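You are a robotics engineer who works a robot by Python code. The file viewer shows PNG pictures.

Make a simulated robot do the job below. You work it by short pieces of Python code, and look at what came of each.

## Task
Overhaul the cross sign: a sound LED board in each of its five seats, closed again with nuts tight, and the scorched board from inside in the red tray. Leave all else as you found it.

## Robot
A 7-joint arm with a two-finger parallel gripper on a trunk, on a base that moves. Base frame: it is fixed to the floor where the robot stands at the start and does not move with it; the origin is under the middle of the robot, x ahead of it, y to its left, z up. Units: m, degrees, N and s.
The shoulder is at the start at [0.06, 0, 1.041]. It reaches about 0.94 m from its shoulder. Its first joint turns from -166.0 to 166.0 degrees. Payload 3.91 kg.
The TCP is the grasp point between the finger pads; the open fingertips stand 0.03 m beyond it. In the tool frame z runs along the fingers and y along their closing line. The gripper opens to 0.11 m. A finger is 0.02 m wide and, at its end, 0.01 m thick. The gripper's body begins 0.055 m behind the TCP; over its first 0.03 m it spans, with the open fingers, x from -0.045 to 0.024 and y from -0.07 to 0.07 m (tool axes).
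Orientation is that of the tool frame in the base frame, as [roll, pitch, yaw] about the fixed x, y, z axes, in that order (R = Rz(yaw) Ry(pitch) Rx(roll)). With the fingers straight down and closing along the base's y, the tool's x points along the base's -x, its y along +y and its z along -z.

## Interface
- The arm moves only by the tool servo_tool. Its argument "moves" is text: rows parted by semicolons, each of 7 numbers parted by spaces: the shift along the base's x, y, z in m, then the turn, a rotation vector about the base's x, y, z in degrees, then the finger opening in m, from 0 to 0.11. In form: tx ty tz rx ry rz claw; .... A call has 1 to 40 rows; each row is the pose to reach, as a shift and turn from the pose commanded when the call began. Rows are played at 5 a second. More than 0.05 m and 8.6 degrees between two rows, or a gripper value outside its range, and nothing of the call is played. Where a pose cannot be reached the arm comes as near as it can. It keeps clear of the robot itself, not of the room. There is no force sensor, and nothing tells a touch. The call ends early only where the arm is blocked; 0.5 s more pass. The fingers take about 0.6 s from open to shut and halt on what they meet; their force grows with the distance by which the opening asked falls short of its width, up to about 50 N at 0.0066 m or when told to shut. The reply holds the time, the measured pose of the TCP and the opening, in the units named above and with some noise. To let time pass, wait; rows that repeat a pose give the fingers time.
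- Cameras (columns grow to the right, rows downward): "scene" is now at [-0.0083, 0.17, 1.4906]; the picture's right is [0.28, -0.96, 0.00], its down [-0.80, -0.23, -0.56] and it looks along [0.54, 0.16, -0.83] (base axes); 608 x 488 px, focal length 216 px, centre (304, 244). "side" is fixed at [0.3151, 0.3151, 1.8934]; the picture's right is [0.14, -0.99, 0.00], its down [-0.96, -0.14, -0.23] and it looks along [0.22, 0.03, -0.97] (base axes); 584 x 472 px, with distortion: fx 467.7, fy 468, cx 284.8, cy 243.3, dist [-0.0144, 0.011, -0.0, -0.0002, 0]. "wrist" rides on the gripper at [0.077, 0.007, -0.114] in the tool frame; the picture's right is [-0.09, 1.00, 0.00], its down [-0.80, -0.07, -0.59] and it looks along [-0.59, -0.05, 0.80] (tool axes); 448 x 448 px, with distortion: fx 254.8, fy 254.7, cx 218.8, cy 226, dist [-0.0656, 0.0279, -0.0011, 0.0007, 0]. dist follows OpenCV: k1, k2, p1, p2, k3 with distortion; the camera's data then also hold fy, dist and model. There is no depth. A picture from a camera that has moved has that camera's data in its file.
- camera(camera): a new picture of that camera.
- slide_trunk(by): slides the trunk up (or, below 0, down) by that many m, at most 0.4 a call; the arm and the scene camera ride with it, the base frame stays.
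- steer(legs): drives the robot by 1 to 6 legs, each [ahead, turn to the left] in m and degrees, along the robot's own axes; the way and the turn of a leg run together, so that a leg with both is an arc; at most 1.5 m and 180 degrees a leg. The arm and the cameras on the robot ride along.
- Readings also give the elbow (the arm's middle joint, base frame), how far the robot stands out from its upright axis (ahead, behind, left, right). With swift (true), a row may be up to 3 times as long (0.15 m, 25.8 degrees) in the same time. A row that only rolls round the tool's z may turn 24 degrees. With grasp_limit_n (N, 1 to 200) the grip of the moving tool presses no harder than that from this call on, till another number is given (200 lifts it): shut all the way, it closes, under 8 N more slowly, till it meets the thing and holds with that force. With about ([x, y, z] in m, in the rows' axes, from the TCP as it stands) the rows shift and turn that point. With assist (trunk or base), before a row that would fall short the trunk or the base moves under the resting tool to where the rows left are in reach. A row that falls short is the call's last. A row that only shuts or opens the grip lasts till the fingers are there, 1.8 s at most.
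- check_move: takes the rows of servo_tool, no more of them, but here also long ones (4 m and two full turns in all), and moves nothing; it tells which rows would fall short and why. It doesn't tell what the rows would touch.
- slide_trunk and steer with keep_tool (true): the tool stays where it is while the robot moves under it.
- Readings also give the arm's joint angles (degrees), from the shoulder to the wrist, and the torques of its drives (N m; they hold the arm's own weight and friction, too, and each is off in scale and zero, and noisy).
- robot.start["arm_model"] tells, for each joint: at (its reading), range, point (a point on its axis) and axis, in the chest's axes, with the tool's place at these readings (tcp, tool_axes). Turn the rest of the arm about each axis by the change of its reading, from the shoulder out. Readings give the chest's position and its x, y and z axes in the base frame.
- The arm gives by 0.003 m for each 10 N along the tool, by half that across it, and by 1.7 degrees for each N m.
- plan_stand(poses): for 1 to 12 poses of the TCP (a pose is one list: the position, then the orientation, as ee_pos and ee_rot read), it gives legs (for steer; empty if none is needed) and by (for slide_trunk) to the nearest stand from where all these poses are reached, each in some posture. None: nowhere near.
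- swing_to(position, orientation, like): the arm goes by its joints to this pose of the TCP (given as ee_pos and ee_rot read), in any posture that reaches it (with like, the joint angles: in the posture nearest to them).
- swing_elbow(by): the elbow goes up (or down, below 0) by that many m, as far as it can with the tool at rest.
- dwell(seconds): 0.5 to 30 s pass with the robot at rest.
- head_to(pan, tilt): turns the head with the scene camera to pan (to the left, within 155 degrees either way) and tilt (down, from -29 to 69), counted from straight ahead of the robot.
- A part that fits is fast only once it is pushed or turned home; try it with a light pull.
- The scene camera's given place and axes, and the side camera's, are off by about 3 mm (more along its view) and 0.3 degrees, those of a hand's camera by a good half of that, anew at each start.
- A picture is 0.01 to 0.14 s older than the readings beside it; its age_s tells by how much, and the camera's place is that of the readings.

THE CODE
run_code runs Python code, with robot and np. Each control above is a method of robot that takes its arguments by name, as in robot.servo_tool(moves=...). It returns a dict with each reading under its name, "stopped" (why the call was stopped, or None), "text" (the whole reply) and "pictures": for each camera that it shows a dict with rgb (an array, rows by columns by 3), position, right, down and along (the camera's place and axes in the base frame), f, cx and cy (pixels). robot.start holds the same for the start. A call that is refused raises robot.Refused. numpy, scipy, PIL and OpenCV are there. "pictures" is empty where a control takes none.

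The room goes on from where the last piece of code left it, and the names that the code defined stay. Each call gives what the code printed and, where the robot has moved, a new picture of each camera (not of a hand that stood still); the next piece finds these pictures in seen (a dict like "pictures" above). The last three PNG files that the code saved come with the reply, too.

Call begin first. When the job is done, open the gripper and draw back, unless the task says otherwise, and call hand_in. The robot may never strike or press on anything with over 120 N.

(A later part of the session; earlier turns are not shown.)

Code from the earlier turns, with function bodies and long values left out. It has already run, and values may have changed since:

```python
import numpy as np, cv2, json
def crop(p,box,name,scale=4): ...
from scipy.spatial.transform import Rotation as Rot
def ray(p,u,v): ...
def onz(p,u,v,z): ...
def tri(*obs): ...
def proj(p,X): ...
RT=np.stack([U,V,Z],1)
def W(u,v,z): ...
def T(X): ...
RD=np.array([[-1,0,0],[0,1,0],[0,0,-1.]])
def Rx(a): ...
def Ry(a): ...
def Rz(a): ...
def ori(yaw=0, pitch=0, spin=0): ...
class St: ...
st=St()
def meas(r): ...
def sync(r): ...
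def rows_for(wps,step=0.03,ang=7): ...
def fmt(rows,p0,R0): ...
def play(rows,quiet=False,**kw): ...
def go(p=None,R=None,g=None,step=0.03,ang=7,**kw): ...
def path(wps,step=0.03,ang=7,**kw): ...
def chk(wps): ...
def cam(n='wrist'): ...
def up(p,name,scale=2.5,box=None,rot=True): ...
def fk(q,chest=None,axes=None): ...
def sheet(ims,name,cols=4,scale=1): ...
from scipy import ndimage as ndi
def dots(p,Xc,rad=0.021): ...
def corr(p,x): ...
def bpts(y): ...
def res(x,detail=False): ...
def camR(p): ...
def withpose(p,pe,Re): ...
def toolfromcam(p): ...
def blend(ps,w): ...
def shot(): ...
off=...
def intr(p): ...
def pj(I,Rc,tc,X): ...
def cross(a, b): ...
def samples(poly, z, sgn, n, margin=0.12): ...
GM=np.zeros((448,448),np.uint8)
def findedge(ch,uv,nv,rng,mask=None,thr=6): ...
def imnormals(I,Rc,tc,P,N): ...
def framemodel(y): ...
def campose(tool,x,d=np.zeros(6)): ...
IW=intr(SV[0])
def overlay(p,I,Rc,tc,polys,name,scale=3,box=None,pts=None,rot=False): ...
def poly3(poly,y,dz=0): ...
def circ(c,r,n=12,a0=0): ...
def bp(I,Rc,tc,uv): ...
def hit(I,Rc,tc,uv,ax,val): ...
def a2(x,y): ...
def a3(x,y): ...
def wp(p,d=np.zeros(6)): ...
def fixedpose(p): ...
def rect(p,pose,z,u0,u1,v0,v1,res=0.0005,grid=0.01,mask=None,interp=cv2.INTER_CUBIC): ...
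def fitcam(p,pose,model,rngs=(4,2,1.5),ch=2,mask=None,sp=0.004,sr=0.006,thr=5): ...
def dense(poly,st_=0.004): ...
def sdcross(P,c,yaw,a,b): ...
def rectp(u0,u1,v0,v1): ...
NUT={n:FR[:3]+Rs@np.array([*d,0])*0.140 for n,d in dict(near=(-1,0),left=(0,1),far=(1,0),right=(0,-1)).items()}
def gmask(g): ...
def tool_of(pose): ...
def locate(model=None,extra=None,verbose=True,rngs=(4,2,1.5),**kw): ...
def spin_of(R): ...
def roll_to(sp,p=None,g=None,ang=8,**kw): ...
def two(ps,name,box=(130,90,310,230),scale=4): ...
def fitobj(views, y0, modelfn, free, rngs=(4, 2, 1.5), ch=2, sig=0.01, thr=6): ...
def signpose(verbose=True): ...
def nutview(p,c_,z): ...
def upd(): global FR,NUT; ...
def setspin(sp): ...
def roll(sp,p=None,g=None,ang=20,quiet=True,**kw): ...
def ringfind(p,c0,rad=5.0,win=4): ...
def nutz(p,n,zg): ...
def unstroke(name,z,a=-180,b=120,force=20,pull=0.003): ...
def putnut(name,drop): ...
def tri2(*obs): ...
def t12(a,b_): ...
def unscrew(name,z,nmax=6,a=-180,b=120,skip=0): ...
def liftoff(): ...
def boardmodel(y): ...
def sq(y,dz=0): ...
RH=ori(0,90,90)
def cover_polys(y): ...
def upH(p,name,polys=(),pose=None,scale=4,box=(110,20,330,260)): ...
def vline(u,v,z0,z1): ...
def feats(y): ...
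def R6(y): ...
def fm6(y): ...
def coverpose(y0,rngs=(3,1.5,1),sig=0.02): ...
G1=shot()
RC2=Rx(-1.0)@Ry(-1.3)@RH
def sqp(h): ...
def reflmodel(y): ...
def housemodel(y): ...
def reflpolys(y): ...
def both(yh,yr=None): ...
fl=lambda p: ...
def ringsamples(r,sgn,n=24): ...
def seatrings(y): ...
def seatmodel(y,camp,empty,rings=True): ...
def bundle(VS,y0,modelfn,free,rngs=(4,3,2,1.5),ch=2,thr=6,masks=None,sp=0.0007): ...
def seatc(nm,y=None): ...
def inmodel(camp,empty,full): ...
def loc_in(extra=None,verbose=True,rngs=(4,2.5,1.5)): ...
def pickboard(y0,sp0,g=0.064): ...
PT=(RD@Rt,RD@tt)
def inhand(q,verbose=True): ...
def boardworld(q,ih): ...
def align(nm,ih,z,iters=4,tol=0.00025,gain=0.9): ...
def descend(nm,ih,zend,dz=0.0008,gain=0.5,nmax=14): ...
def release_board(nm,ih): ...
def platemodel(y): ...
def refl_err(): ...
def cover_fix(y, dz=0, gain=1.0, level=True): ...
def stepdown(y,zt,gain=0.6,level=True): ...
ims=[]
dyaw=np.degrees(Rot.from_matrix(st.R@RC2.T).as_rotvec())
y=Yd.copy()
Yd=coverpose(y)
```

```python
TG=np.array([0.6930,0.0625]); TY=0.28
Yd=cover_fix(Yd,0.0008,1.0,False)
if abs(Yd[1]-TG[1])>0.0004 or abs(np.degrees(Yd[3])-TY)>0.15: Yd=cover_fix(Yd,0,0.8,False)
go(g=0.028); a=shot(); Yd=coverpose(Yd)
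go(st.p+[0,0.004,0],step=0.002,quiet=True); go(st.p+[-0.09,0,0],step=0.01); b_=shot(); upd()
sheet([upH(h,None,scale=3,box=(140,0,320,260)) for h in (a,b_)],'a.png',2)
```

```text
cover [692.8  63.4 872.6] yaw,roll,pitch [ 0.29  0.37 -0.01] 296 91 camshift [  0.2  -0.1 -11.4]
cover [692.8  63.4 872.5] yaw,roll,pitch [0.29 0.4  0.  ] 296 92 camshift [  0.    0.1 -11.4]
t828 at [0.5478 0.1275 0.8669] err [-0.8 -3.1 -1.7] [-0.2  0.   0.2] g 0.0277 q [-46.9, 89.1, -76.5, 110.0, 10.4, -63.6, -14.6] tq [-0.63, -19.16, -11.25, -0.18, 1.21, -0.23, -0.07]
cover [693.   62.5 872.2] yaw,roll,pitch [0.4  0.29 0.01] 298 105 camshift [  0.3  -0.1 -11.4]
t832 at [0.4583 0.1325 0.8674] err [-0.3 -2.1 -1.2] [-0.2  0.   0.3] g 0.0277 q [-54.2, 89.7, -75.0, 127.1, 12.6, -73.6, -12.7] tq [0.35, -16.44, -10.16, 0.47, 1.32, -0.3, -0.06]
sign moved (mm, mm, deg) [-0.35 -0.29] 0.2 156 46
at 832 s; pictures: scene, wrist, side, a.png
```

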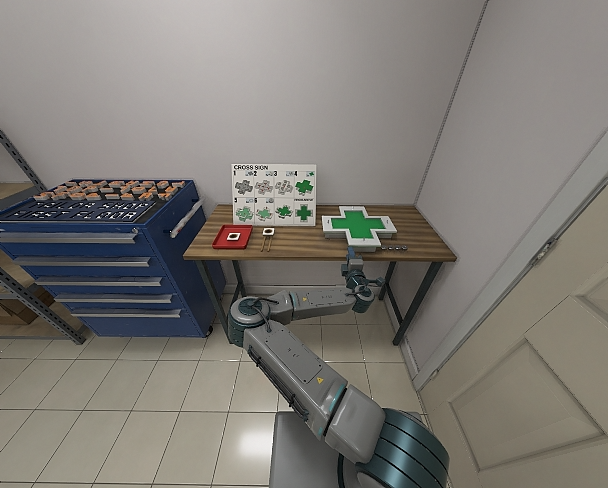

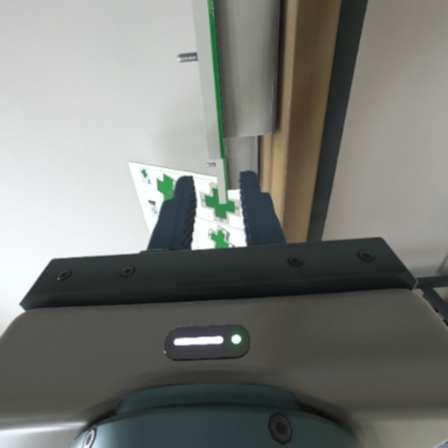

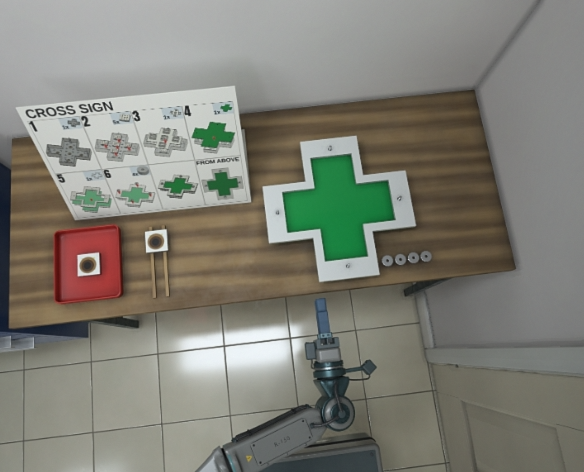

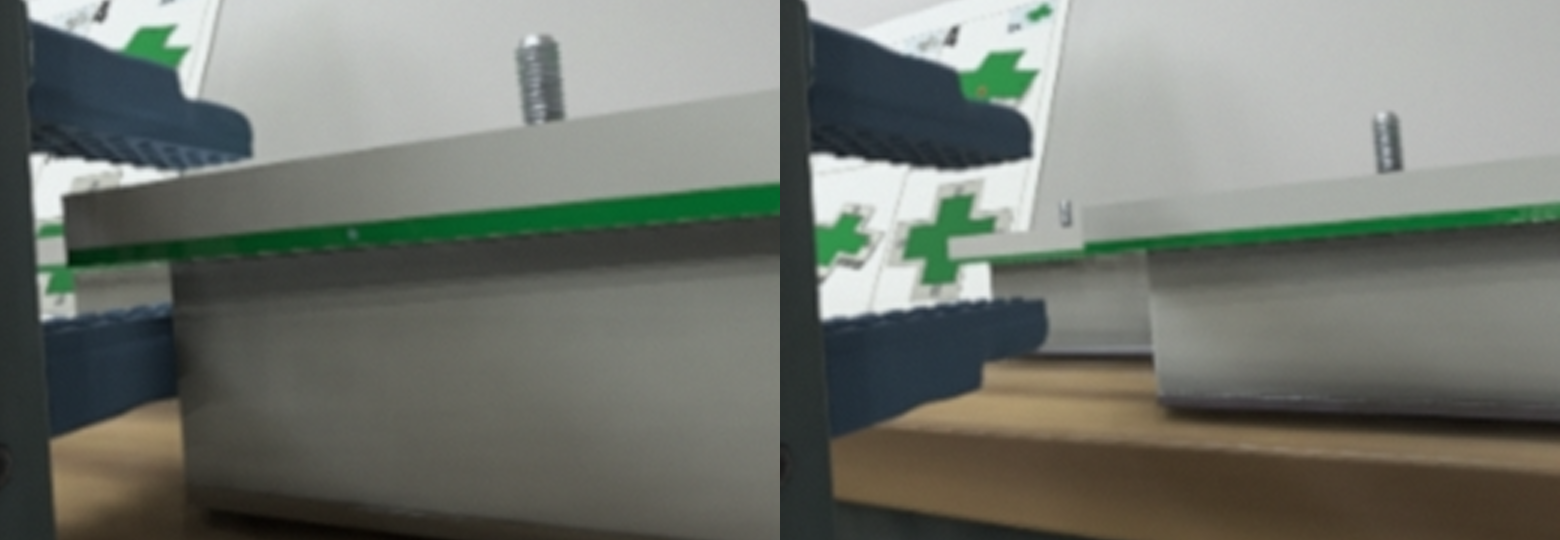

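```python
wps=[((0.45,0.135,0.96),RH),((0.43,0.15,1.0),ori(0,60,60)),((0.38,0.16,1.0),ori(0,20,20)),((0.30,0.16,1.0),ori(0,0,0))]
chk(wps); path(wps); st.sp=0
r=robot.slide_trunk(by=0.11); r=robot.steer(legs=[[0.345,0]]); sync(r); print(r['stopped'],st.p,T([*r['robot x, y, heading'][:2],0]),r['joint angles'],r['chest position'])
robot.head_to(pan=-8,tilt=52)
MV=[]
for sp,pos in [(0,(0.70,0.063,1.03)),(90,(0.693,0.063,1.03)),(170,(0.693,0.063,1.03)),(90,(0.60,0.02,0.98)),(0,(0.60,-0.02,0.96)),(-90,(0.693,0.063,1.03))]:
    roll(sp,pos,g=0.11); MV.append(locate())
off=np.mean([p['true'][0]-p['cmd'][0] for p in MV],0); print(off*1000); st.p=st.p+off
ims=[]
for nm,c_ in NUT.items():
    sc=[]
    for k,p in enumerate(MV):
        uv=pj(IW,*p['pose'],c_+[0,0,0.0135])[0]
        if 15<uv[0]<433 and 15<uv[1]<240 and not GM[int(uv[1]),int(uv[0])]: sc.append((np.linalg.norm(p['pose'][1]-c_),k))
    for d,k in (sorted(sc)*3)[:3]:
        im=rect(MV[k],MV[k]['pose'],0.8725,c_[0]-0.02,c_[0]+0.01999,c_[1]-0.02,c_[1]+0.01999,0.00016,0)[:250,:250].copy()
        cv2.circle(im,(125,125),int(0.0037/0.00016),(255,0,0),1,cv2.LINE_AA)
        cp=MV[k]['pose'][1]; tip=np.array([c_[0],c_[1],0.8873]); g_=cp+(tip-cp)*(0.8725-cp[2])/(tip[2]-cp[2])
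        cv2.circle(im,(int(round(125-(g_[1]-c_[1])/0.00016)),int(round(125-(g_[0]-c_[0])/0.00016))),int(0.0025/0.00016),(0,0,255),1,cv2.LINE_AA); ims.append(im)
sheet(ims,'a.png',6)
```

```text
every row is in reach
t837 at [0.2992 0.1595 0.9994] err [-0.8 -0.5 -0.6] [-0.2  0.  -0.2] g 0.0277 q [-61.2, 50.7, -100.0, 106.5, -130.3, -87.0, 133.0] tq [-0.59, -14.01, -8.51, -4.64, -0.08, -0.02, -0.04]
None [0.6476 0.1578 1.1094] [0.1593 0.1613 0.    ] [-61.3, 50.7, -100.1, 106.5, -130.3, -87.1, 132.9] [0.1118, 0.1954, 1.0617]
true-cmd [ 0.31  0.13 -1.12] [0.17 0.02 0.12] meas-cmd [-1.17  0.8  -0.1 ] n 111 cost 21
true-cmd [-0.5   0.53 -0.47] [0.1  0.12 0.15] meas-cmd [-0.22  0.25 -1.2 ] n 105 cost 20
true-cmd [-0.49  0.74  0.5 ] [-0.14  0.19  0.23] meas-cmd [-0.92  2.3   0.6 ] n 109 cost 17
true-cmd [ 0.42  0.88 -1.03] [0.14 0.01 0.13] meas-cmd [-0.66  1.31 -0.5 ] n 72 cost 23
true-cmd [-0.3 -0.1 -1.2] [ 0.   -0.08 -0.31] meas-cmd [-2.05  0.99 -0.2 ] n 70 cost 10
!! stopped None [-0.0233 -0.0201 -0.0172] [-0.2773 -0.1559 21.8002]
time: 856.0
ee_pos: [0.6358, 0.2148, 1.0128]
ee_rot: [179.9, 0.3, 126.8]
gripper_width: 0.1101
joint angles: [-32.9, 91.1, -116.0, 107.5, -97.1, -114.8, 172.5]
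joint torques: [0.2, -18.52, -9.38, -0.42, 0.09, -0.04, -0.06]
elbow: [0.4502, 0.4737, 1.065]
out of reach, approached as far as the arm can: row 9 (row 9: joint 6, 7 at its end (1 is at the shoulder); short by 0.009 m and 5.0 degrees)
joints allow a turn about the tool's z of: [0.0, -360.0]
trunk travel left (down, up): [-0.507, 0.103]
robot x, y, heading: [0.1121, 0.197, 15.3]
stands out: [0.58, 0.254, 0.258, 0.258]
chest position: [0.1113, 0.1962, 1.0565]
chest axes: [[0.9648, 0.2629, -0.0002], [-0.2629, 0.9648, -0.0001], [0.0002, 0.0002, 1.0]]
head pan, tilt: [-8.0, 52.0]
Traceback (most recent call last):
  File "code92", line 8, in <module>
    roll(sp,pos,g=0.11); MV.append(locate())
    ~~~~^^^^^^^^^^^^^^^
  File "code30", line 9, in roll
    r=play([(p0+(p1-p0)*i/n,Rz(s0+(sp-s0)*i/n)@RD,st.g if g is None else g) for i in range(1,n+1)],quiet=quiet,**kw); st.sp=sp; return r
  File "code4", line 47, in play
    print('!! stopped',r['stopped'],e,ea); print(r['text']); sync(r); raise RuntimeError('stopped')
                                                                      ^^^^^^^^^^^^^^^^^^^^^^^^^^^^^
RuntimeError: stopped
at 856 s; pictures: scene, wrist, side
```

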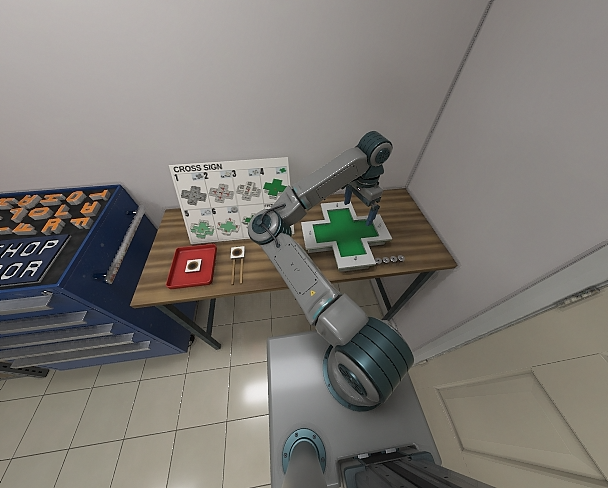

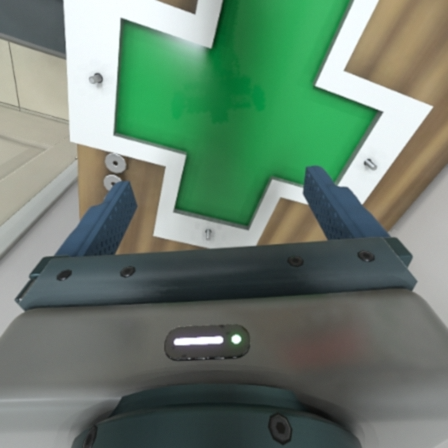

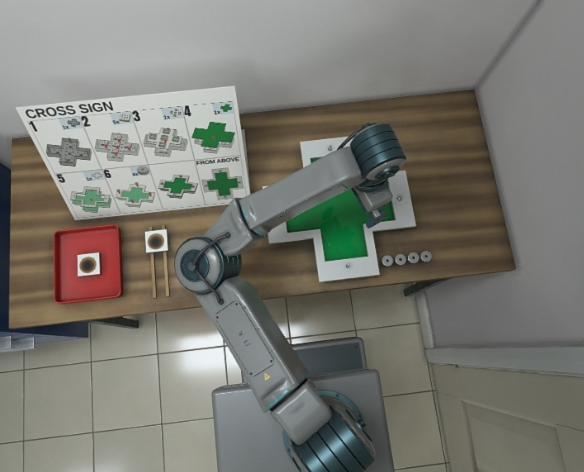

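```python
st.sp=spin_of(st.R); roll(30,(0.66,0.08,1.15)); print(st.last['joint angles'],T(st.last['elbow']))
r=robot.steer(legs=[[-0.25,0]]); sync(r)
def eul(R): return list(Rot.from_matrix(RT@R).as_euler('xyz',degrees=True))
try:
    r=robot.swing_to(position=list(map(float,W(0.39,0.14,1.13))),orientation=[float(x) for x in eul(RD)],like=[5,10,0,105,0,65,0]); sync(r); print(r['text'])
except robot.Refused as e_: print('refused',e_)
```

```text
[-46.7, 53.8, -104.7, 97.6, -128.1, -97.2, 92.3] [0.4521 0.3575 1.2907]
time: 867.6
ee_pos: [0.3407, 0.2371, 1.1293]
ee_rot: [-179.7, 0.2, -165.1]
gripper_width: 0.1101
joint angles: [3.5, 6.6, 1.0, 105.4, -0.4, 67.8, -2.3]
joint torques: [0.01, -11.88, -0.17, -7.19, 0.05, -0.02, -0.03]
elbow: [0.0097, 0.1611, 1.4296]
trunk travel left (down, up): [-0.502, 0.108]
robot x, y, heading: [-0.1262, 0.1311, 15.1]
stands out: [0.525, 0.255, 0.258, 0.258]
chest position: [-0.1293, 0.1312, 1.0564]
chest axes: [[0.9656, 0.2601, -0.0002], [-0.2601, 0.9656, 0.0], [0.0001, 0.0001, 1.0]]
head pan, tilt: [-8.0, 52.0]
at 868 s; pictures: scene, wrist, side
```

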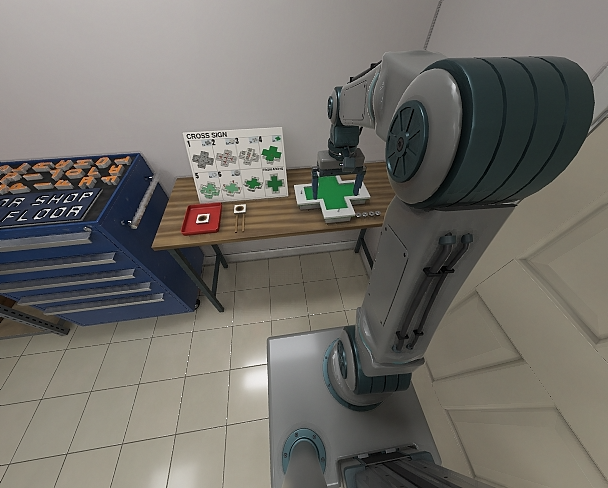

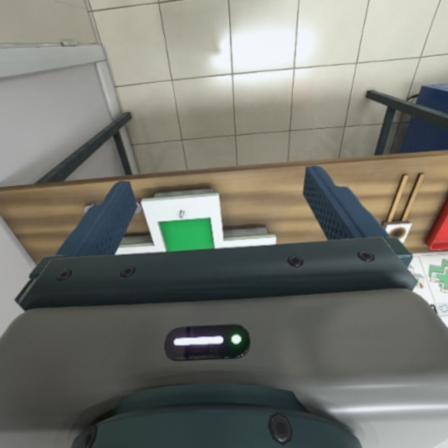

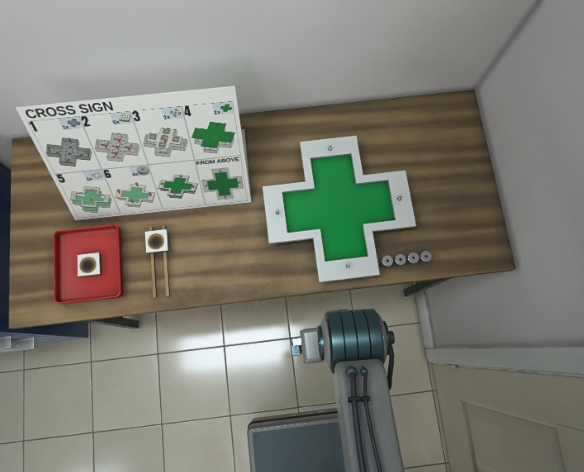

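```python
r=robot.steer(legs=[[0.245,0]]); sync(r); st.sp=0; print(st.p,T([*r['robot x, y, heading'][:2],0])); upd()
M2=[]
for sp,pos in [(0,(0.70,0.063,1.03)),(-90,(0.693,0.063,1.03)),(-150,(0.693,0.063,1.03)),(0,(0.60,-0.04,0.96)),(90,(0.59,-0.03,0.96))]:
    roll(sp,pos,g=0.11); M2.append(locate())
off=np.mean([p['true'][0]-p['cmd'][0] for p in M2],0); offR=Rot.from_matrix([p['true'][1]@p['cmd'][1].T for p in M2]).mean(); print(off*1000,np.degrees(offR.as_rotvec())); st.p=st.p+off; st.R=offR.as_matrix()@st.R
MV=MV+M2
ims=[]
for nm,c_ in NUT.items():
    sc=[]
    for k,p in enumerate(MV):
        uv=pj(IW,*p['pose'],c_+[0,0,0.0135])[0]
        if 15<uv[0]<433 and 15<uv[1]<240 and not GM[int(uv[1]),int(uv[0])]: sc.append((np.linalg.norm(p['pose'][1]-c_),k))
    for d,k in (sorted(sc)*4)[:4]:
        im=rect(MV[k],MV[k]['pose'],0.8725,c_[0]-0.02,c_[0]+0.01999,c_[1]-0.02,c_[1]+0.01999,0.00016,0)[:250,:250].copy()
        cv2.circle(im,(125,125),int(0.0037/0.00016),(255,0,0),1,cv2.LINE_AA)
        cp=MV[k]['pose'][1]; tip=np.array([c_[0],c_[1],0.8873]); g_=cp+(tip-cp)*(0.8725-cp[2])/(tip[2]-cp[2])
        cv2.circle(im,(int(round(125-(g_[1]-c_[1])/0.00016)),int(round(125-(g_[0]-c_[0])/0.00016))),int(0.0025/0.00016),(0,0,255),1,cv2.LINE_AA); ims.append(im)
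sheet(ims,'a.png',4,1.3)
sheet([rect(p,p['pose'],0.832,0.535,0.59,-0.15,-0.015,0.0001,0.01)[:550,:1350] for p in M2[-2:]],'b.png',1)
```

```text
[0.6374 0.1385 1.1304] [0.1599 0.1563 0.    ]
sign moved (mm, mm, deg) [-0.3  -0.32] 0.18 85 43
true-cmd [ 1.67 -0.69 -1.56] [-0.08  0.04 -0.22] meas-cmd [ 1.12  0.09 -1.9 ] n 111 cost 22
true-cmd [ 0.45 -1.14 -0.63] [0.06 0.04 0.15] meas-cmd [-0.87 -0.61 -0.8 ] n 108 cost 30
true-cmd [ 0.12 -0.88  0.26] [ 0.16 -0.08 -0.24] meas-cmd [-0.32 -0.86  0.2 ] n 105 cost 17
true-cmd [ 0.59 -1.12 -0.13] [ 0.18 -0.01  0.09] meas-cmd [ 1.86 -1.9   0.5 ] n 62 cost 10
true-cmd [ 1.5  -0.61 -1.06] [-0.03  0.27  0.02] meas-cmd [ 0.08 -0.25 -2.3 ] n 61 cost 17
[ 0.8667 -0.8888 -0.6209] [ 0.058   0.0508 -0.0383]
at 882 s; pictures: scene, wrist, side, a.png, b.png
```

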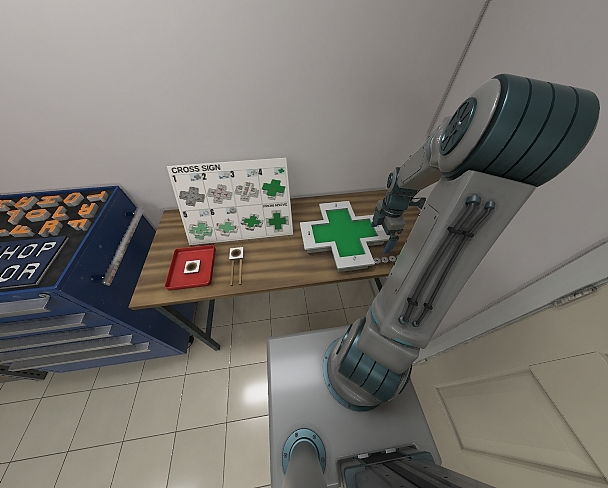

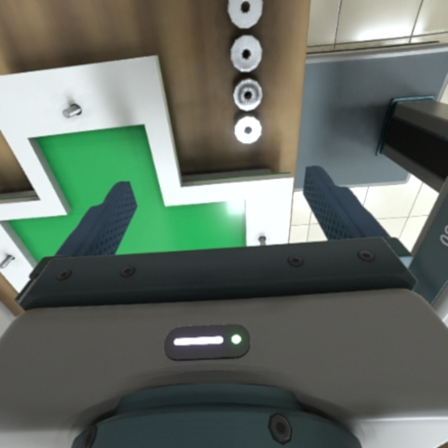

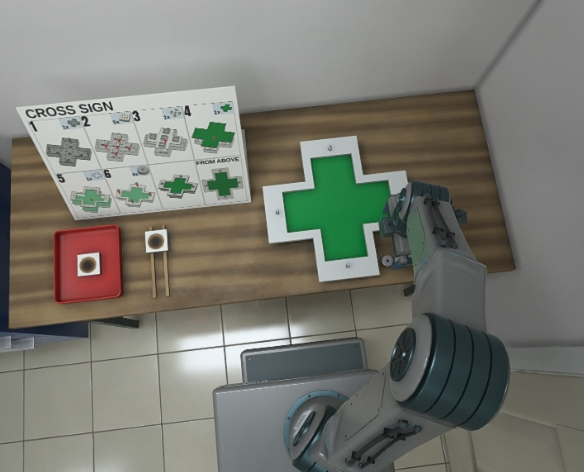

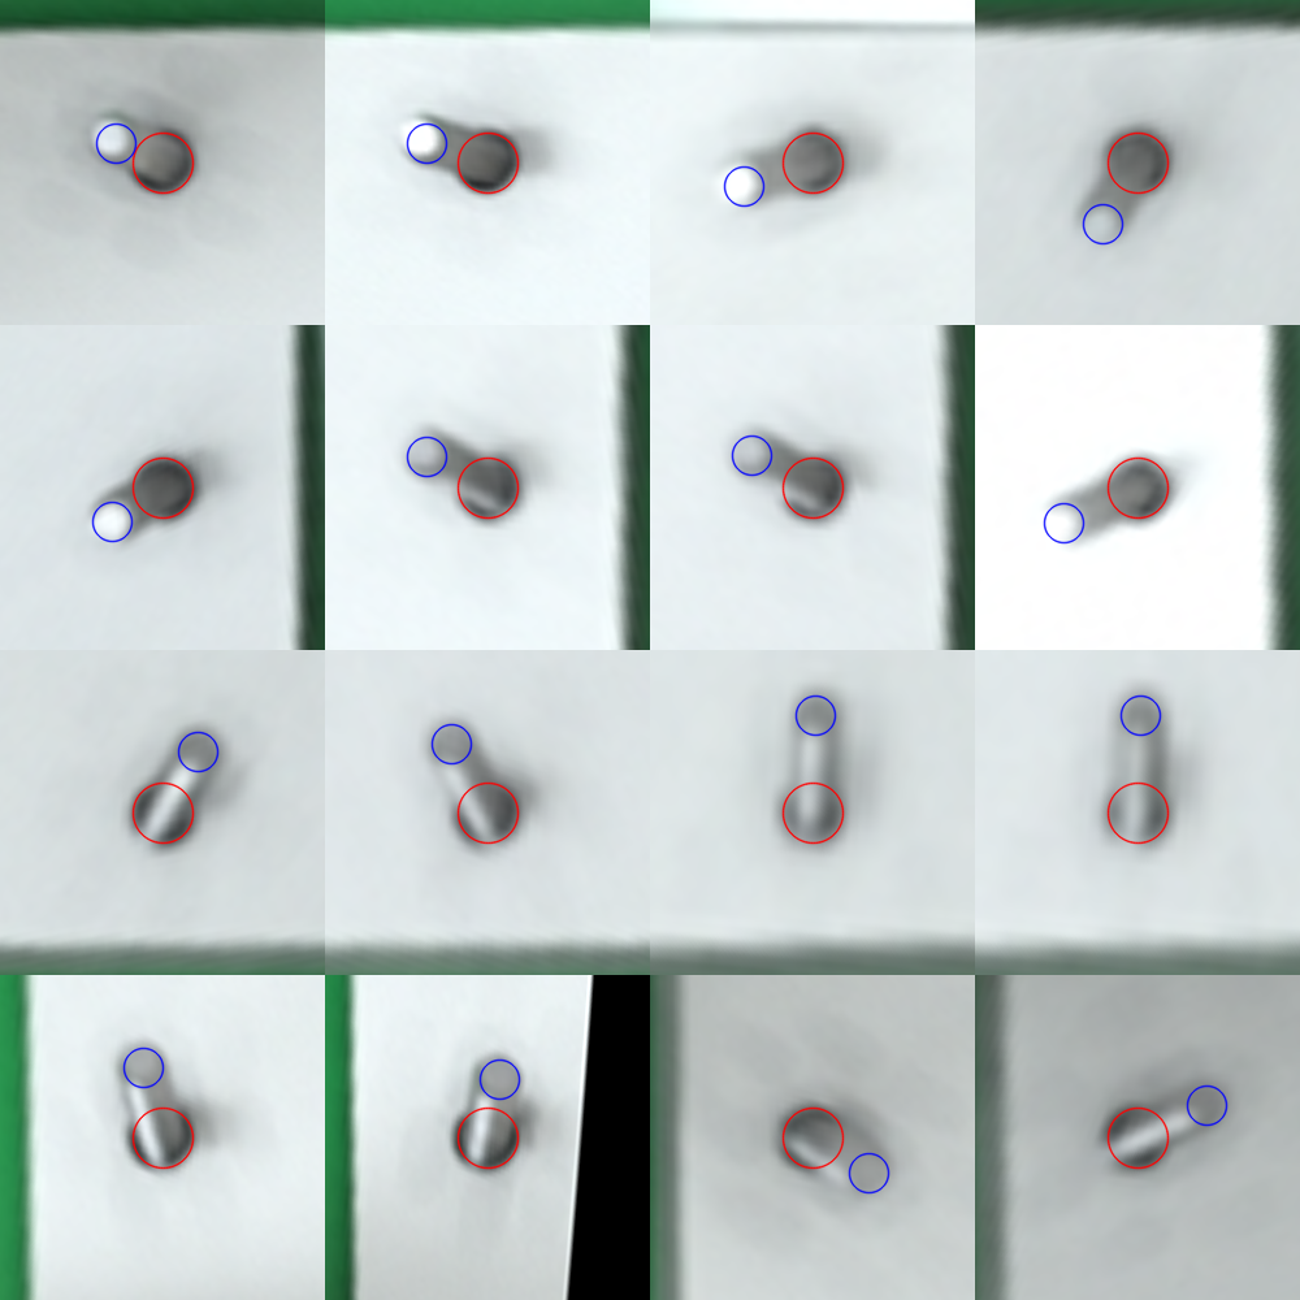

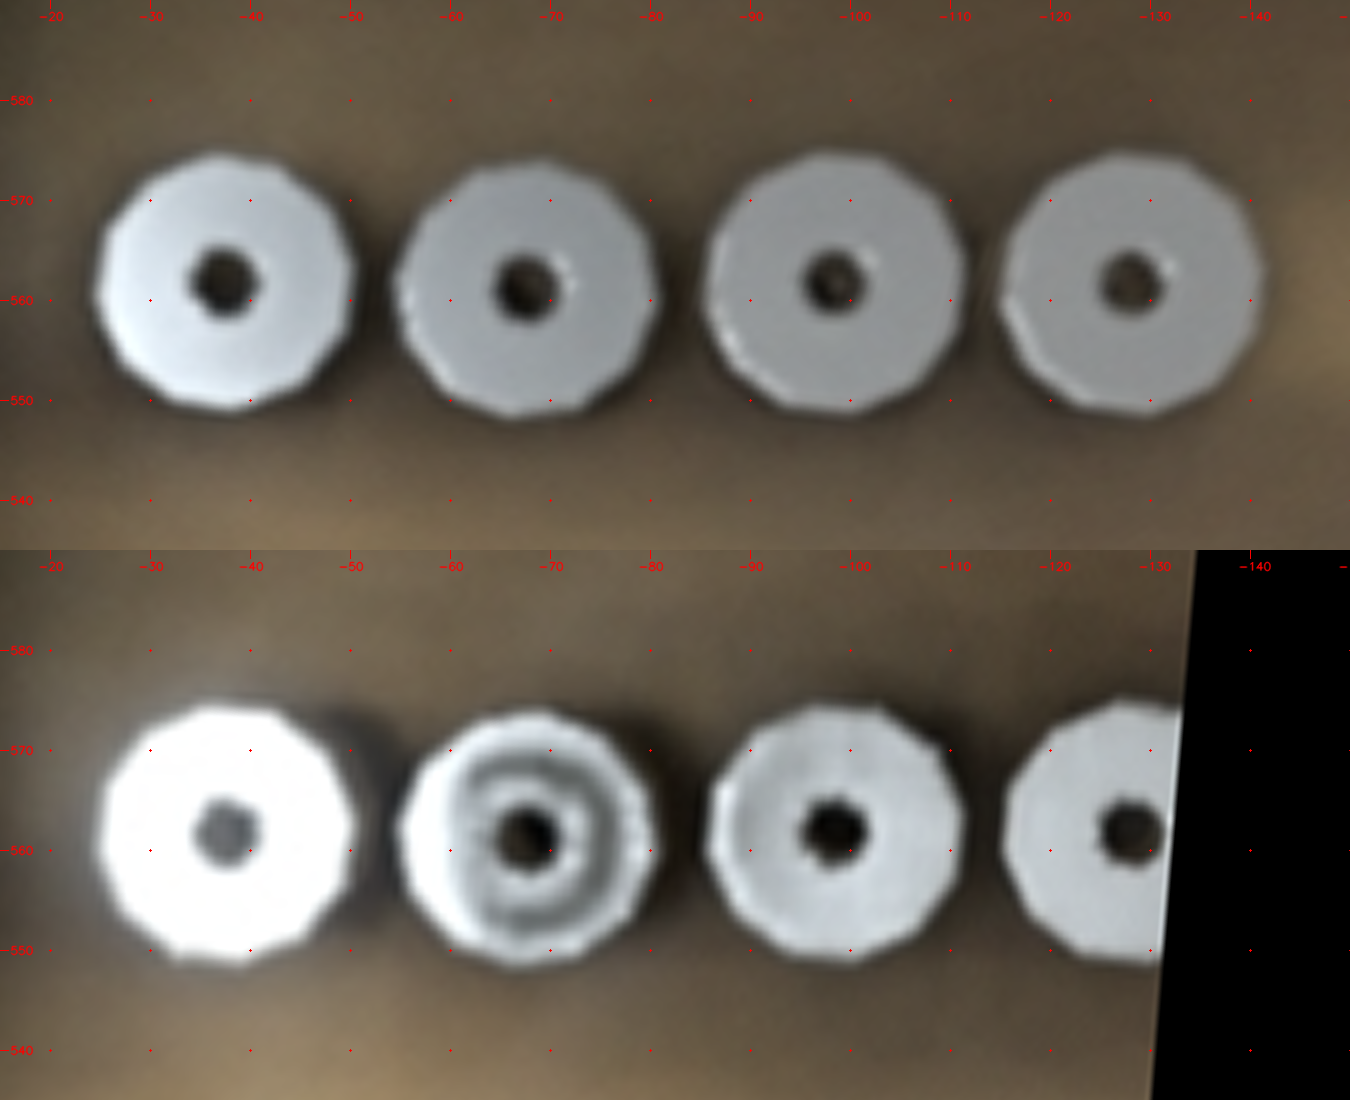

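```python
NP={'near':(0.5617,-0.0375),'far':(0.5611,-0.0676),'left':(0.5617,-0.0984),'right':(0.5617,-0.1282)}
def holepx(p,c0=(217,194)):
    g=ndi.gaussian_filter(p['rgb'].astype(float).mean(2),0.6); yy,xx=np.mgrid[:448,:448]; c=np.array(c0,float)
    for it in range(4):
        r=np.hypot(xx-c[0],(yy-c[1])/0.9); core=np.percentile(g[r<(7 if it==0 else 3.5)],15); 
        ring=g[(r>7)&(r<10)]; hi=np.percentile(ring,25)
        w=np.clip((hi-g)/(hi-core+1e-6)-0.25,0,0.5)*(r<(9 if it==0 else 7.5)); c=np.array([(w*xx).sum(),(w*yy).sum()])/w.sum()
    return c,hi-core
def picknut(name):
    u,v=NP[name]; roll(90,(u,v,0.95),g=0.036); go((u,v,0.885),step=0.02,quiet=True); q=locate()
    e=q['true'][0]-st.p; e=np.clip(e,-0.001,0.001)*0.5
    go((u-e[0],v-e[1],0.8525),step=0.008); a=shot(); go(g=0,grasp_limit_n=20); b_=locate()
    go(st.p+[0,0,0.015],step=0.005,quiet=True); go((st.p[0],st.p[1],0.955),step=0.02,quiet=True); h=shot()
    zt=0.832-b_['tool'][0][2]; c,k=holepx(h); nh=hit(IW,*PT,[c],2,zt)[0]; print('hole px',c,k,'in hand',nh*1000,'w',st.last['gripper_width'])
    return np.r_[nh,0],[a,b_,h]
NM=np.zeros((448,448),np.uint8); cv2.circle(NM,(217,190),26,1,-1)
def nuterr(name,ih):
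    q=locate(extra=NM,verbose=False); pe,Re=q['true']; top=pe+Re@RD.T@ih[:3]; bot=top+Re[:,2]*0.013; e=bot[:2]-NUT[name][:2]
    print(' cmd z %.4f'%st.p[2],'nut-stud',np.round(e*1000,2),'top z %.4f'%top[2],'lag %.1f'%((pe[2]-st.p[2])*1000),'meas %.1f'%((q['ee'][0][2]-st.p[2])*1000),'hole',np.round(holepx(q)[0],1),st.last['joint torques'][1:4]); return q,e,top
NIH,ims=picknut('near'); n=NUT['near']
roll(150,(n[0],n[1],0.955)); go((n[0],n[1],0.935),step=0.01); q,e,top=nuterr('near',NIH); ims.append(q)
go((st.p[0]-0.7*e[0],st.p[1]-0.7*e[1],0.926),step=0.004); q,e,top=nuterr('near',NIH); ims.append(q)
two(ims,'a.png',(170,130,270,220),5)
```

```text
true-cmd [ 0.72  1.13 -0.3 ] [-0.01  0.07  0.01] meas-cmd [1.17 0.35 0.2 ] n 14 cost 2
t885 at [ 0.5623 -0.0359  0.8528] err [0.9 2.1 0.3] [-0.   0.1  0.1] g 0.036 q [38.9, 31.0, 11.0, 126.5, -14.3, 23.9, -106.5] tq [-0.61, -15.6, 0.8, -3.64, -0.04, -0.1, 0.04]
t886 at [ 0.5618 -0.0356  0.8523] err [ 0.5  2.4 -0.2] [0.1 0.  0.1] g 0.0248 q [39.0, 31.0, 11.0, 126.7, -14.3, 23.4, -106.6] tq [-0.47, -16.38, 0.89, -4.09, 0.03, 0.02, 0.03]
true-cmd [0.28 1.35 0.52] [ 0.04 -0.03  0.06] meas-cmd [ 0.48  2.38 -0.2 ] n 8 cost 2
hole px [217.0334 193.4216] 87.17571384943605 in hand [ -1.4331   0.3563 -20.1452] w 0.0248
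t892 at [0.5521 0.0625 0.9351] err [-0.8  0.8  0.1] [-0.1 -0.1 -0.2] g 0.0248 q [43.9, 16.4, 31.0, 133.6, -15.5, 33.2, -150.8] tq [-0.1, -11.64, 1.48, -5.11, 0.03, 0.0, -0.02]
 cmd z 0.9350 nut-stud [ 1.38 -0.51] top z 0.9145 lag -0.4 meas 0.1 hole [216.7 194.2] [-11.64, 1.48, -5.11]
t892 at [0.552  0.0626 0.9254] err [ 0.1  0.4 -0.6] [ 0.  -0.  -0.2] g 0.0248 q [43.1, 17.6, 30.1, 134.1, -16.9, 31.6, -149.6] tq [-0.67, -11.12, 1.09, -4.48, -0.06, -0.12, 0.05]
 cmd z 0.9260 nut-stud [ 0.49 -0.33] top z 0.9057 lag -0.1 meas -0.6 hole [216.7 194.2] [-11.12, 1.09, -4.48]
at 892 s; pictures: scene, wrist, side, a.png
```

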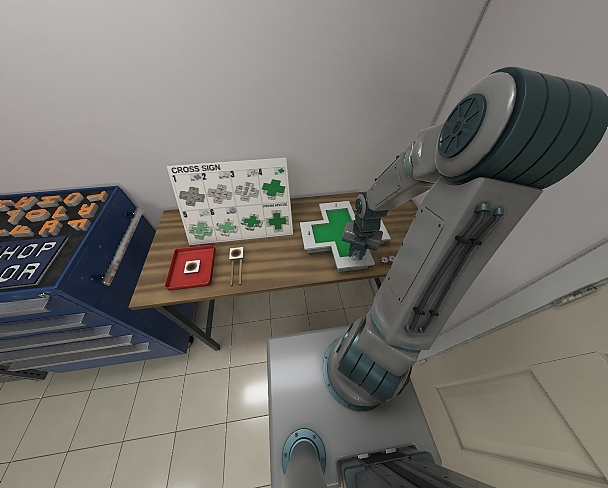

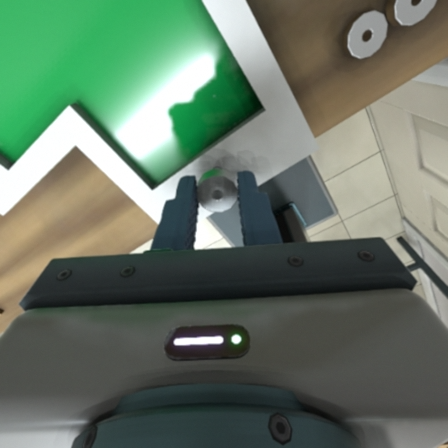

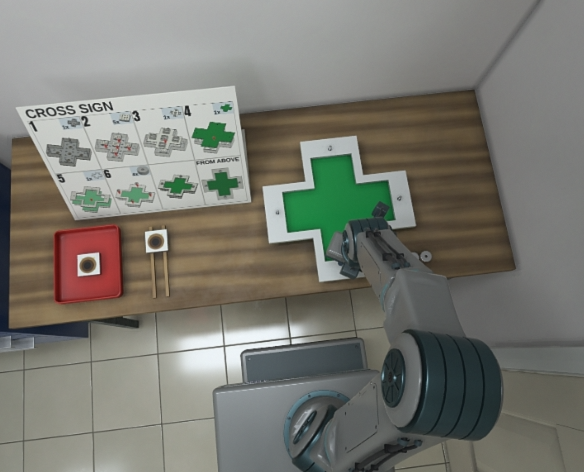

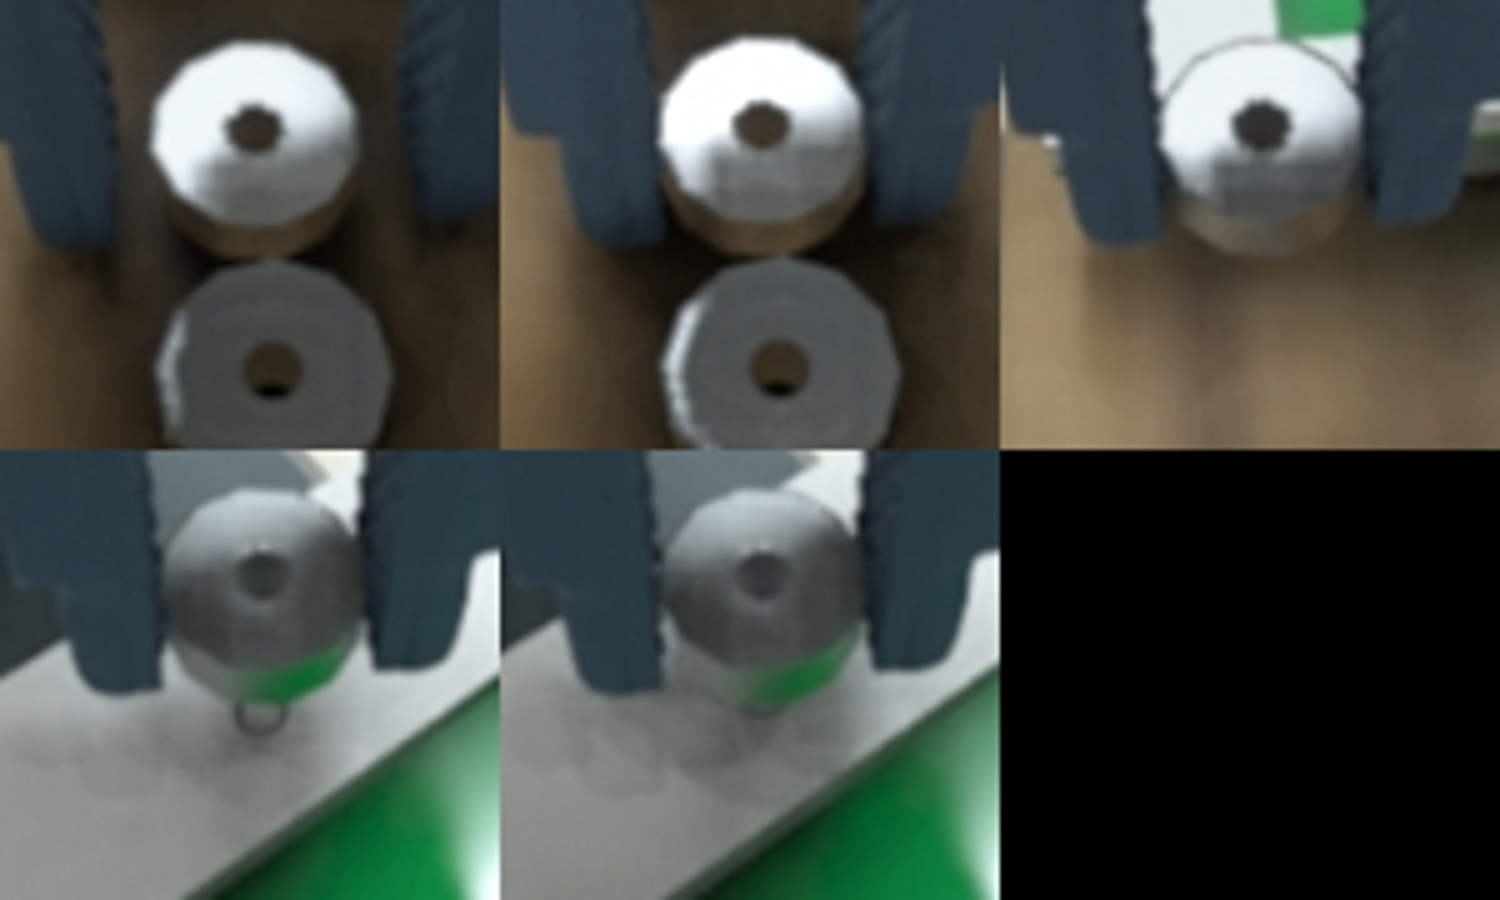

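```python
def nutdown(name,ih,topend=0.8885,nmax=22):
    hist=[]
    for i in range(nmax):
        q,e,top=nuterr(name,ih); lag=q['true'][0][2]-st.p[2]; hist.append(q)
        cmdtop=st.p[2]+ih[2]
        if cmdtop<=topend+1e-5: break
        if top[2]>0.9025: dz=0.0015; g_=0.6
        elif top[2]>0.8985: dz=0.001 if np.abs(e).max()<0.0006 or top[2]<0.8998 else 0; g_=0.5
        else: dz=0.002; g_=0.2
        if lag>0.002:
            if top[2]>0.898: dz=-0.002
            else: break
        go(st.p-[g_*e[0],g_*e[1],min(dz,cmdtop-topend)],quiet=True)
    return hist,top
hist,top=nutdown('near',NIH)
two(hist[-6:],'a.png',(170,140,270,220),5)
```

```text
cmd z 0.9260 nut-stud [ 0.49 -0.34] top z 0.9057 lag -0.1 meas -0.6 hole [216.7 194.2] [-11.12, 1.09, -4.48]
 cmd z 0.9245 nut-stud [ 0.51 -0.16] top z 0.9040 lag -0.3 meas -0.4 hole [216.6 194.2] [-11.65, 1.36, -4.56]
 cmd z 0.9230 nut-stud [ 0.51 -0.16] top z 0.9027 lag -0.2 meas -0.3 hole [216.8 194.2] [-11.63, 1.42, -4.54]
 cmd z 0.9215 nut-stud [ 0.21 -0.16] top z 0.9021 lag 0.7 meas -0.6 hole [216.8 194.2] [-11.72, 1.5, -3.89]
 cmd z 0.9205 nut-stud [0.25 0.01] top z 0.9015 lag 1.1 meas 0.1 hole [216.7 194.3] [-10.99, 1.56, -3.72]
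 cmd z 0.9195 nut-stud [ 0.48 -0.02] top z 0.8996 lag 0.2 meas -1.0 hole [216.7 194.2] [-10.65, 1.64, -3.48]
 cmd z 0.9185 nut-stud [ 0.47 -0.03] top z 0.8985 lag 0.1 meas 0.5 hole [216.6 194.2] [-10.53, 0.96, -3.03]
 cmd z 0.9165 nut-stud [ 0.5  -0.13] top z 0.8972 lag 0.8 meas 0.3 hole [216.6 194.3] [-10.79, 1.14, -2.97]
 cmd z 0.9145 nut-stud [ 0.45 -0.24] top z 0.8954 lag 1.0 meas 0.1 hole [216.6 194.1] [-10.81, 1.21, -2.95]
 cmd z 0.9125 nut-stud [ 0.42 -0.3 ] top z 0.8939 lag 1.6 meas 0.5 hole [216.6 194.1] [-10.29, 1.05, -1.91]
 cmd z 0.9105 nut-stud [-0.01  0.33] top z 0.8903 lag -0.1 meas -0.1 hole [216.7 192.2] [-11.84, 0.71, -3.22]
 cmd z 0.9086 nut-stud [-0.04  0.35] top z 0.8903 lag 1.7 meas 1.8 hole [216.6 192.2] [-10.31, 0.87, -2.46]
at 898 s; pictures: scene, wrist, side, a.png
```

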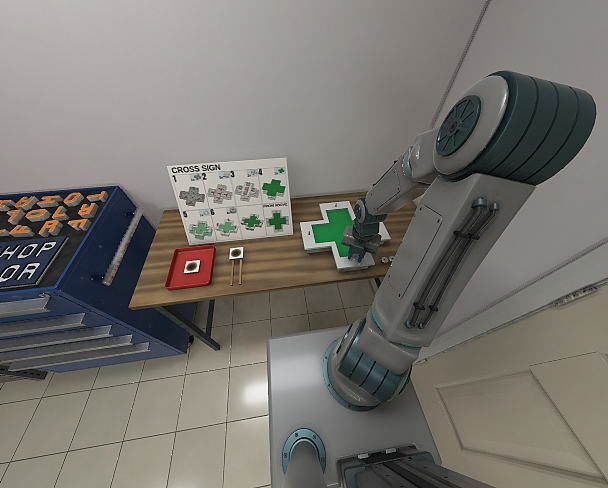

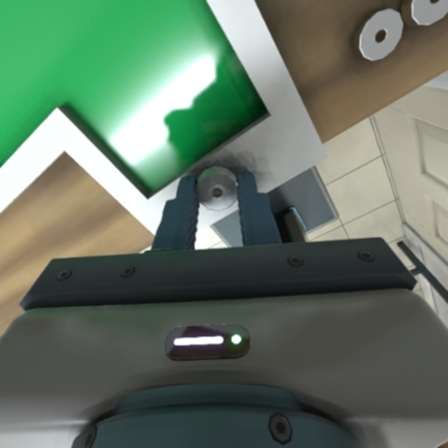

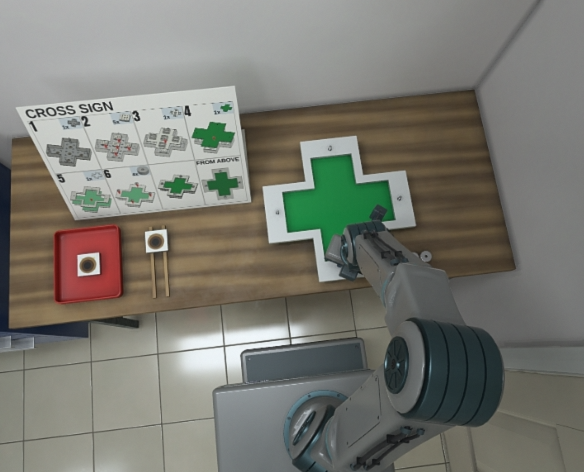

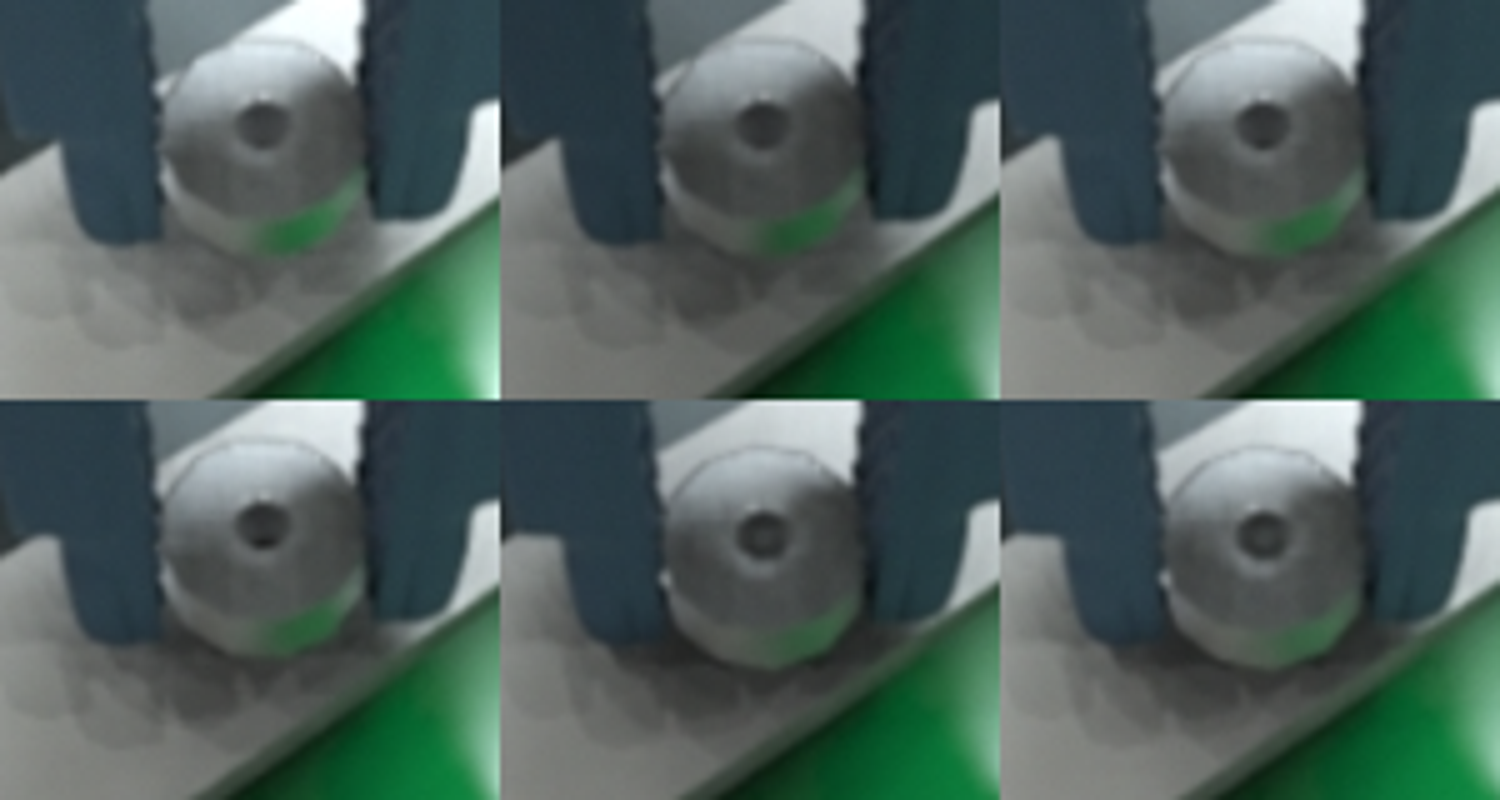

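```python
import inspect
q=locate(extra=NM); print(q['true'][0],q['ee'][0],st.p, holepx(q), NIH)
up(q,'a.png',2)
two([q],'b.png')
```

```text
true-cmd [1.46 0.52 1.75] [-0.11 -0.27  0.24] meas-cmd [1.34 0.85 1.75] n 40 cost 6
[0.5516 0.0632 0.9104] [0.5515 0.0635 0.9104] [0.5502 0.0627 0.9086] (array([216.6366, 192.24  ]), np.float64(34.153450983848394)) [-0.0014  0.0004 -0.0201  0.    ]
at 898 s; pictures: a.png, b.png
```

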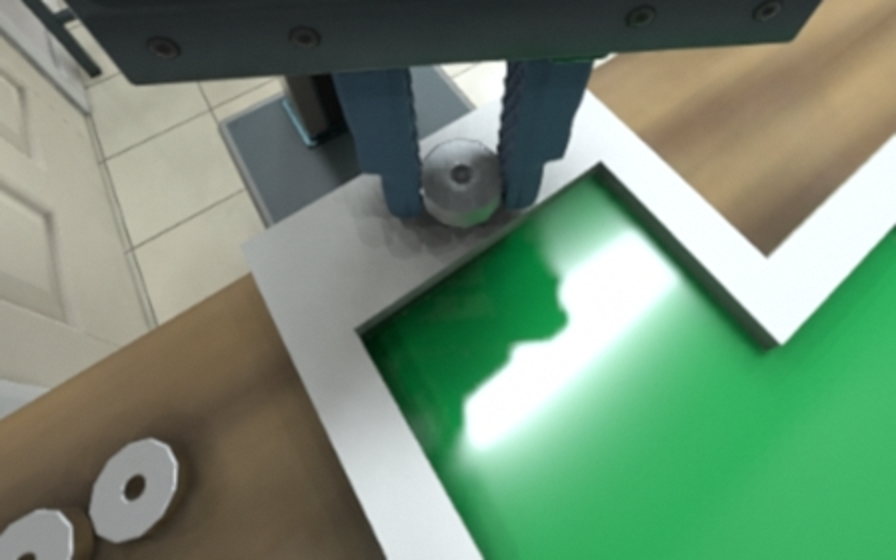

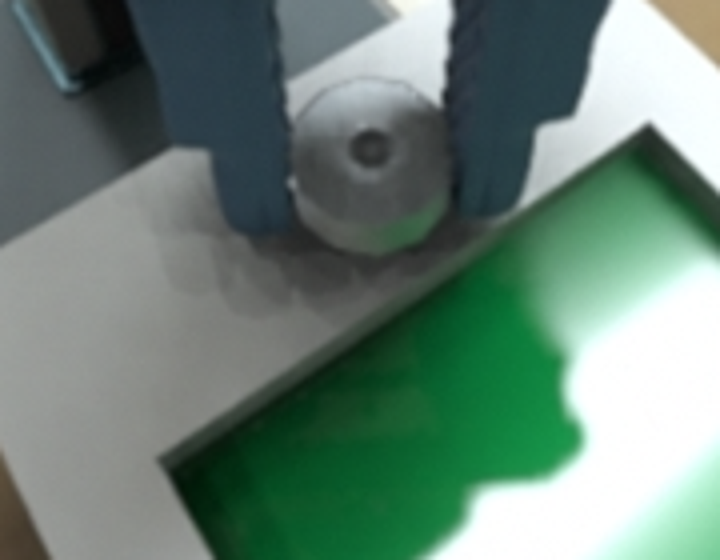

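```python
def turnabout(n,sp,dz=0.0,ang=8.3,quiet=True):
    s0=st.sp; off=st.p[:2]-np.array(n[:2]); k=int(np.ceil(abs(sp-s0)/ang)); z0=st.p[2]; rows=[]
    for i in range(1,k+1):
        d=(sp-s0)*i/k; o=Rz(d)[:2,:2]@off
        rows.append((np.array([n[0]+o[0],n[1]+o[1],z0+dz*i/k]),Rz(s0+d)@RD,st.g))
    r=play(rows,quiet=quiet); st.sp=sp; return r
n=NUT['near']
go((0.5514,0.0630,0.9086))
q0=locate(extra=NM); print(holepx(q0),nutz(q0,n,0.890))
turnabout(n,60,dz=-0.0001,quiet=False)
q1=locate(extra=NM); print(holepx(q1),nutz(q1,n,0.890),q1['true'][0])
two([q0,q1],'a.png')
```

```text
t898 at [0.5515 0.0635 0.9103] err [0.1 0.5 1.7] [-0.1 -0.4  0.3] g 0.024 q [41.5, 19.6, 28.6, 135.0, -19.6, 28.6, -147.6] tq [-0.6, -9.57, 0.97, -3.23, 0.02, 0.11, 0.06]
true-cmd [0.22 0.19 1.79] [-0.12 -0.26  0.22] meas-cmd [0.13 0.52 1.7 ] n 39 cost 6
(array([216.7118, 192.1609]), np.float64(31.398814161005475)) (np.float64(0.8893999999999984), np.float64(0.6031052952574508), array([216.8198, 192.2772]), np.float64(6.232841696410691))
t901 at [0.5544 0.0637 0.9098] err [0.2 0.4 1.3] [-0.1 -0.1  0. ] g 0.0233 q [21.7, 18.1, 6.7, 134.4, -4.8, 27.7, -71.2] tq [0.7, -10.75, -0.71, -3.25, -0.05, 0.43, 0.05]
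true-cmd [1.29 1.08 1.22] [-0.12 -0.06  0.15] meas-cmd [0.24 0.43 1.3 ] n 27 cost 28
(array([216.7199, 193.8666]), np.float64(49.9372796532781)) (np.float64(0.8914999999999982), np.float64(0.8922889068198273), array([216.8164, 191.9531]), np.float64(7.346746560956433)) [0.5554 0.0643 0.9097]
at 901 s; pictures: scene, wrist, side, a.png
```

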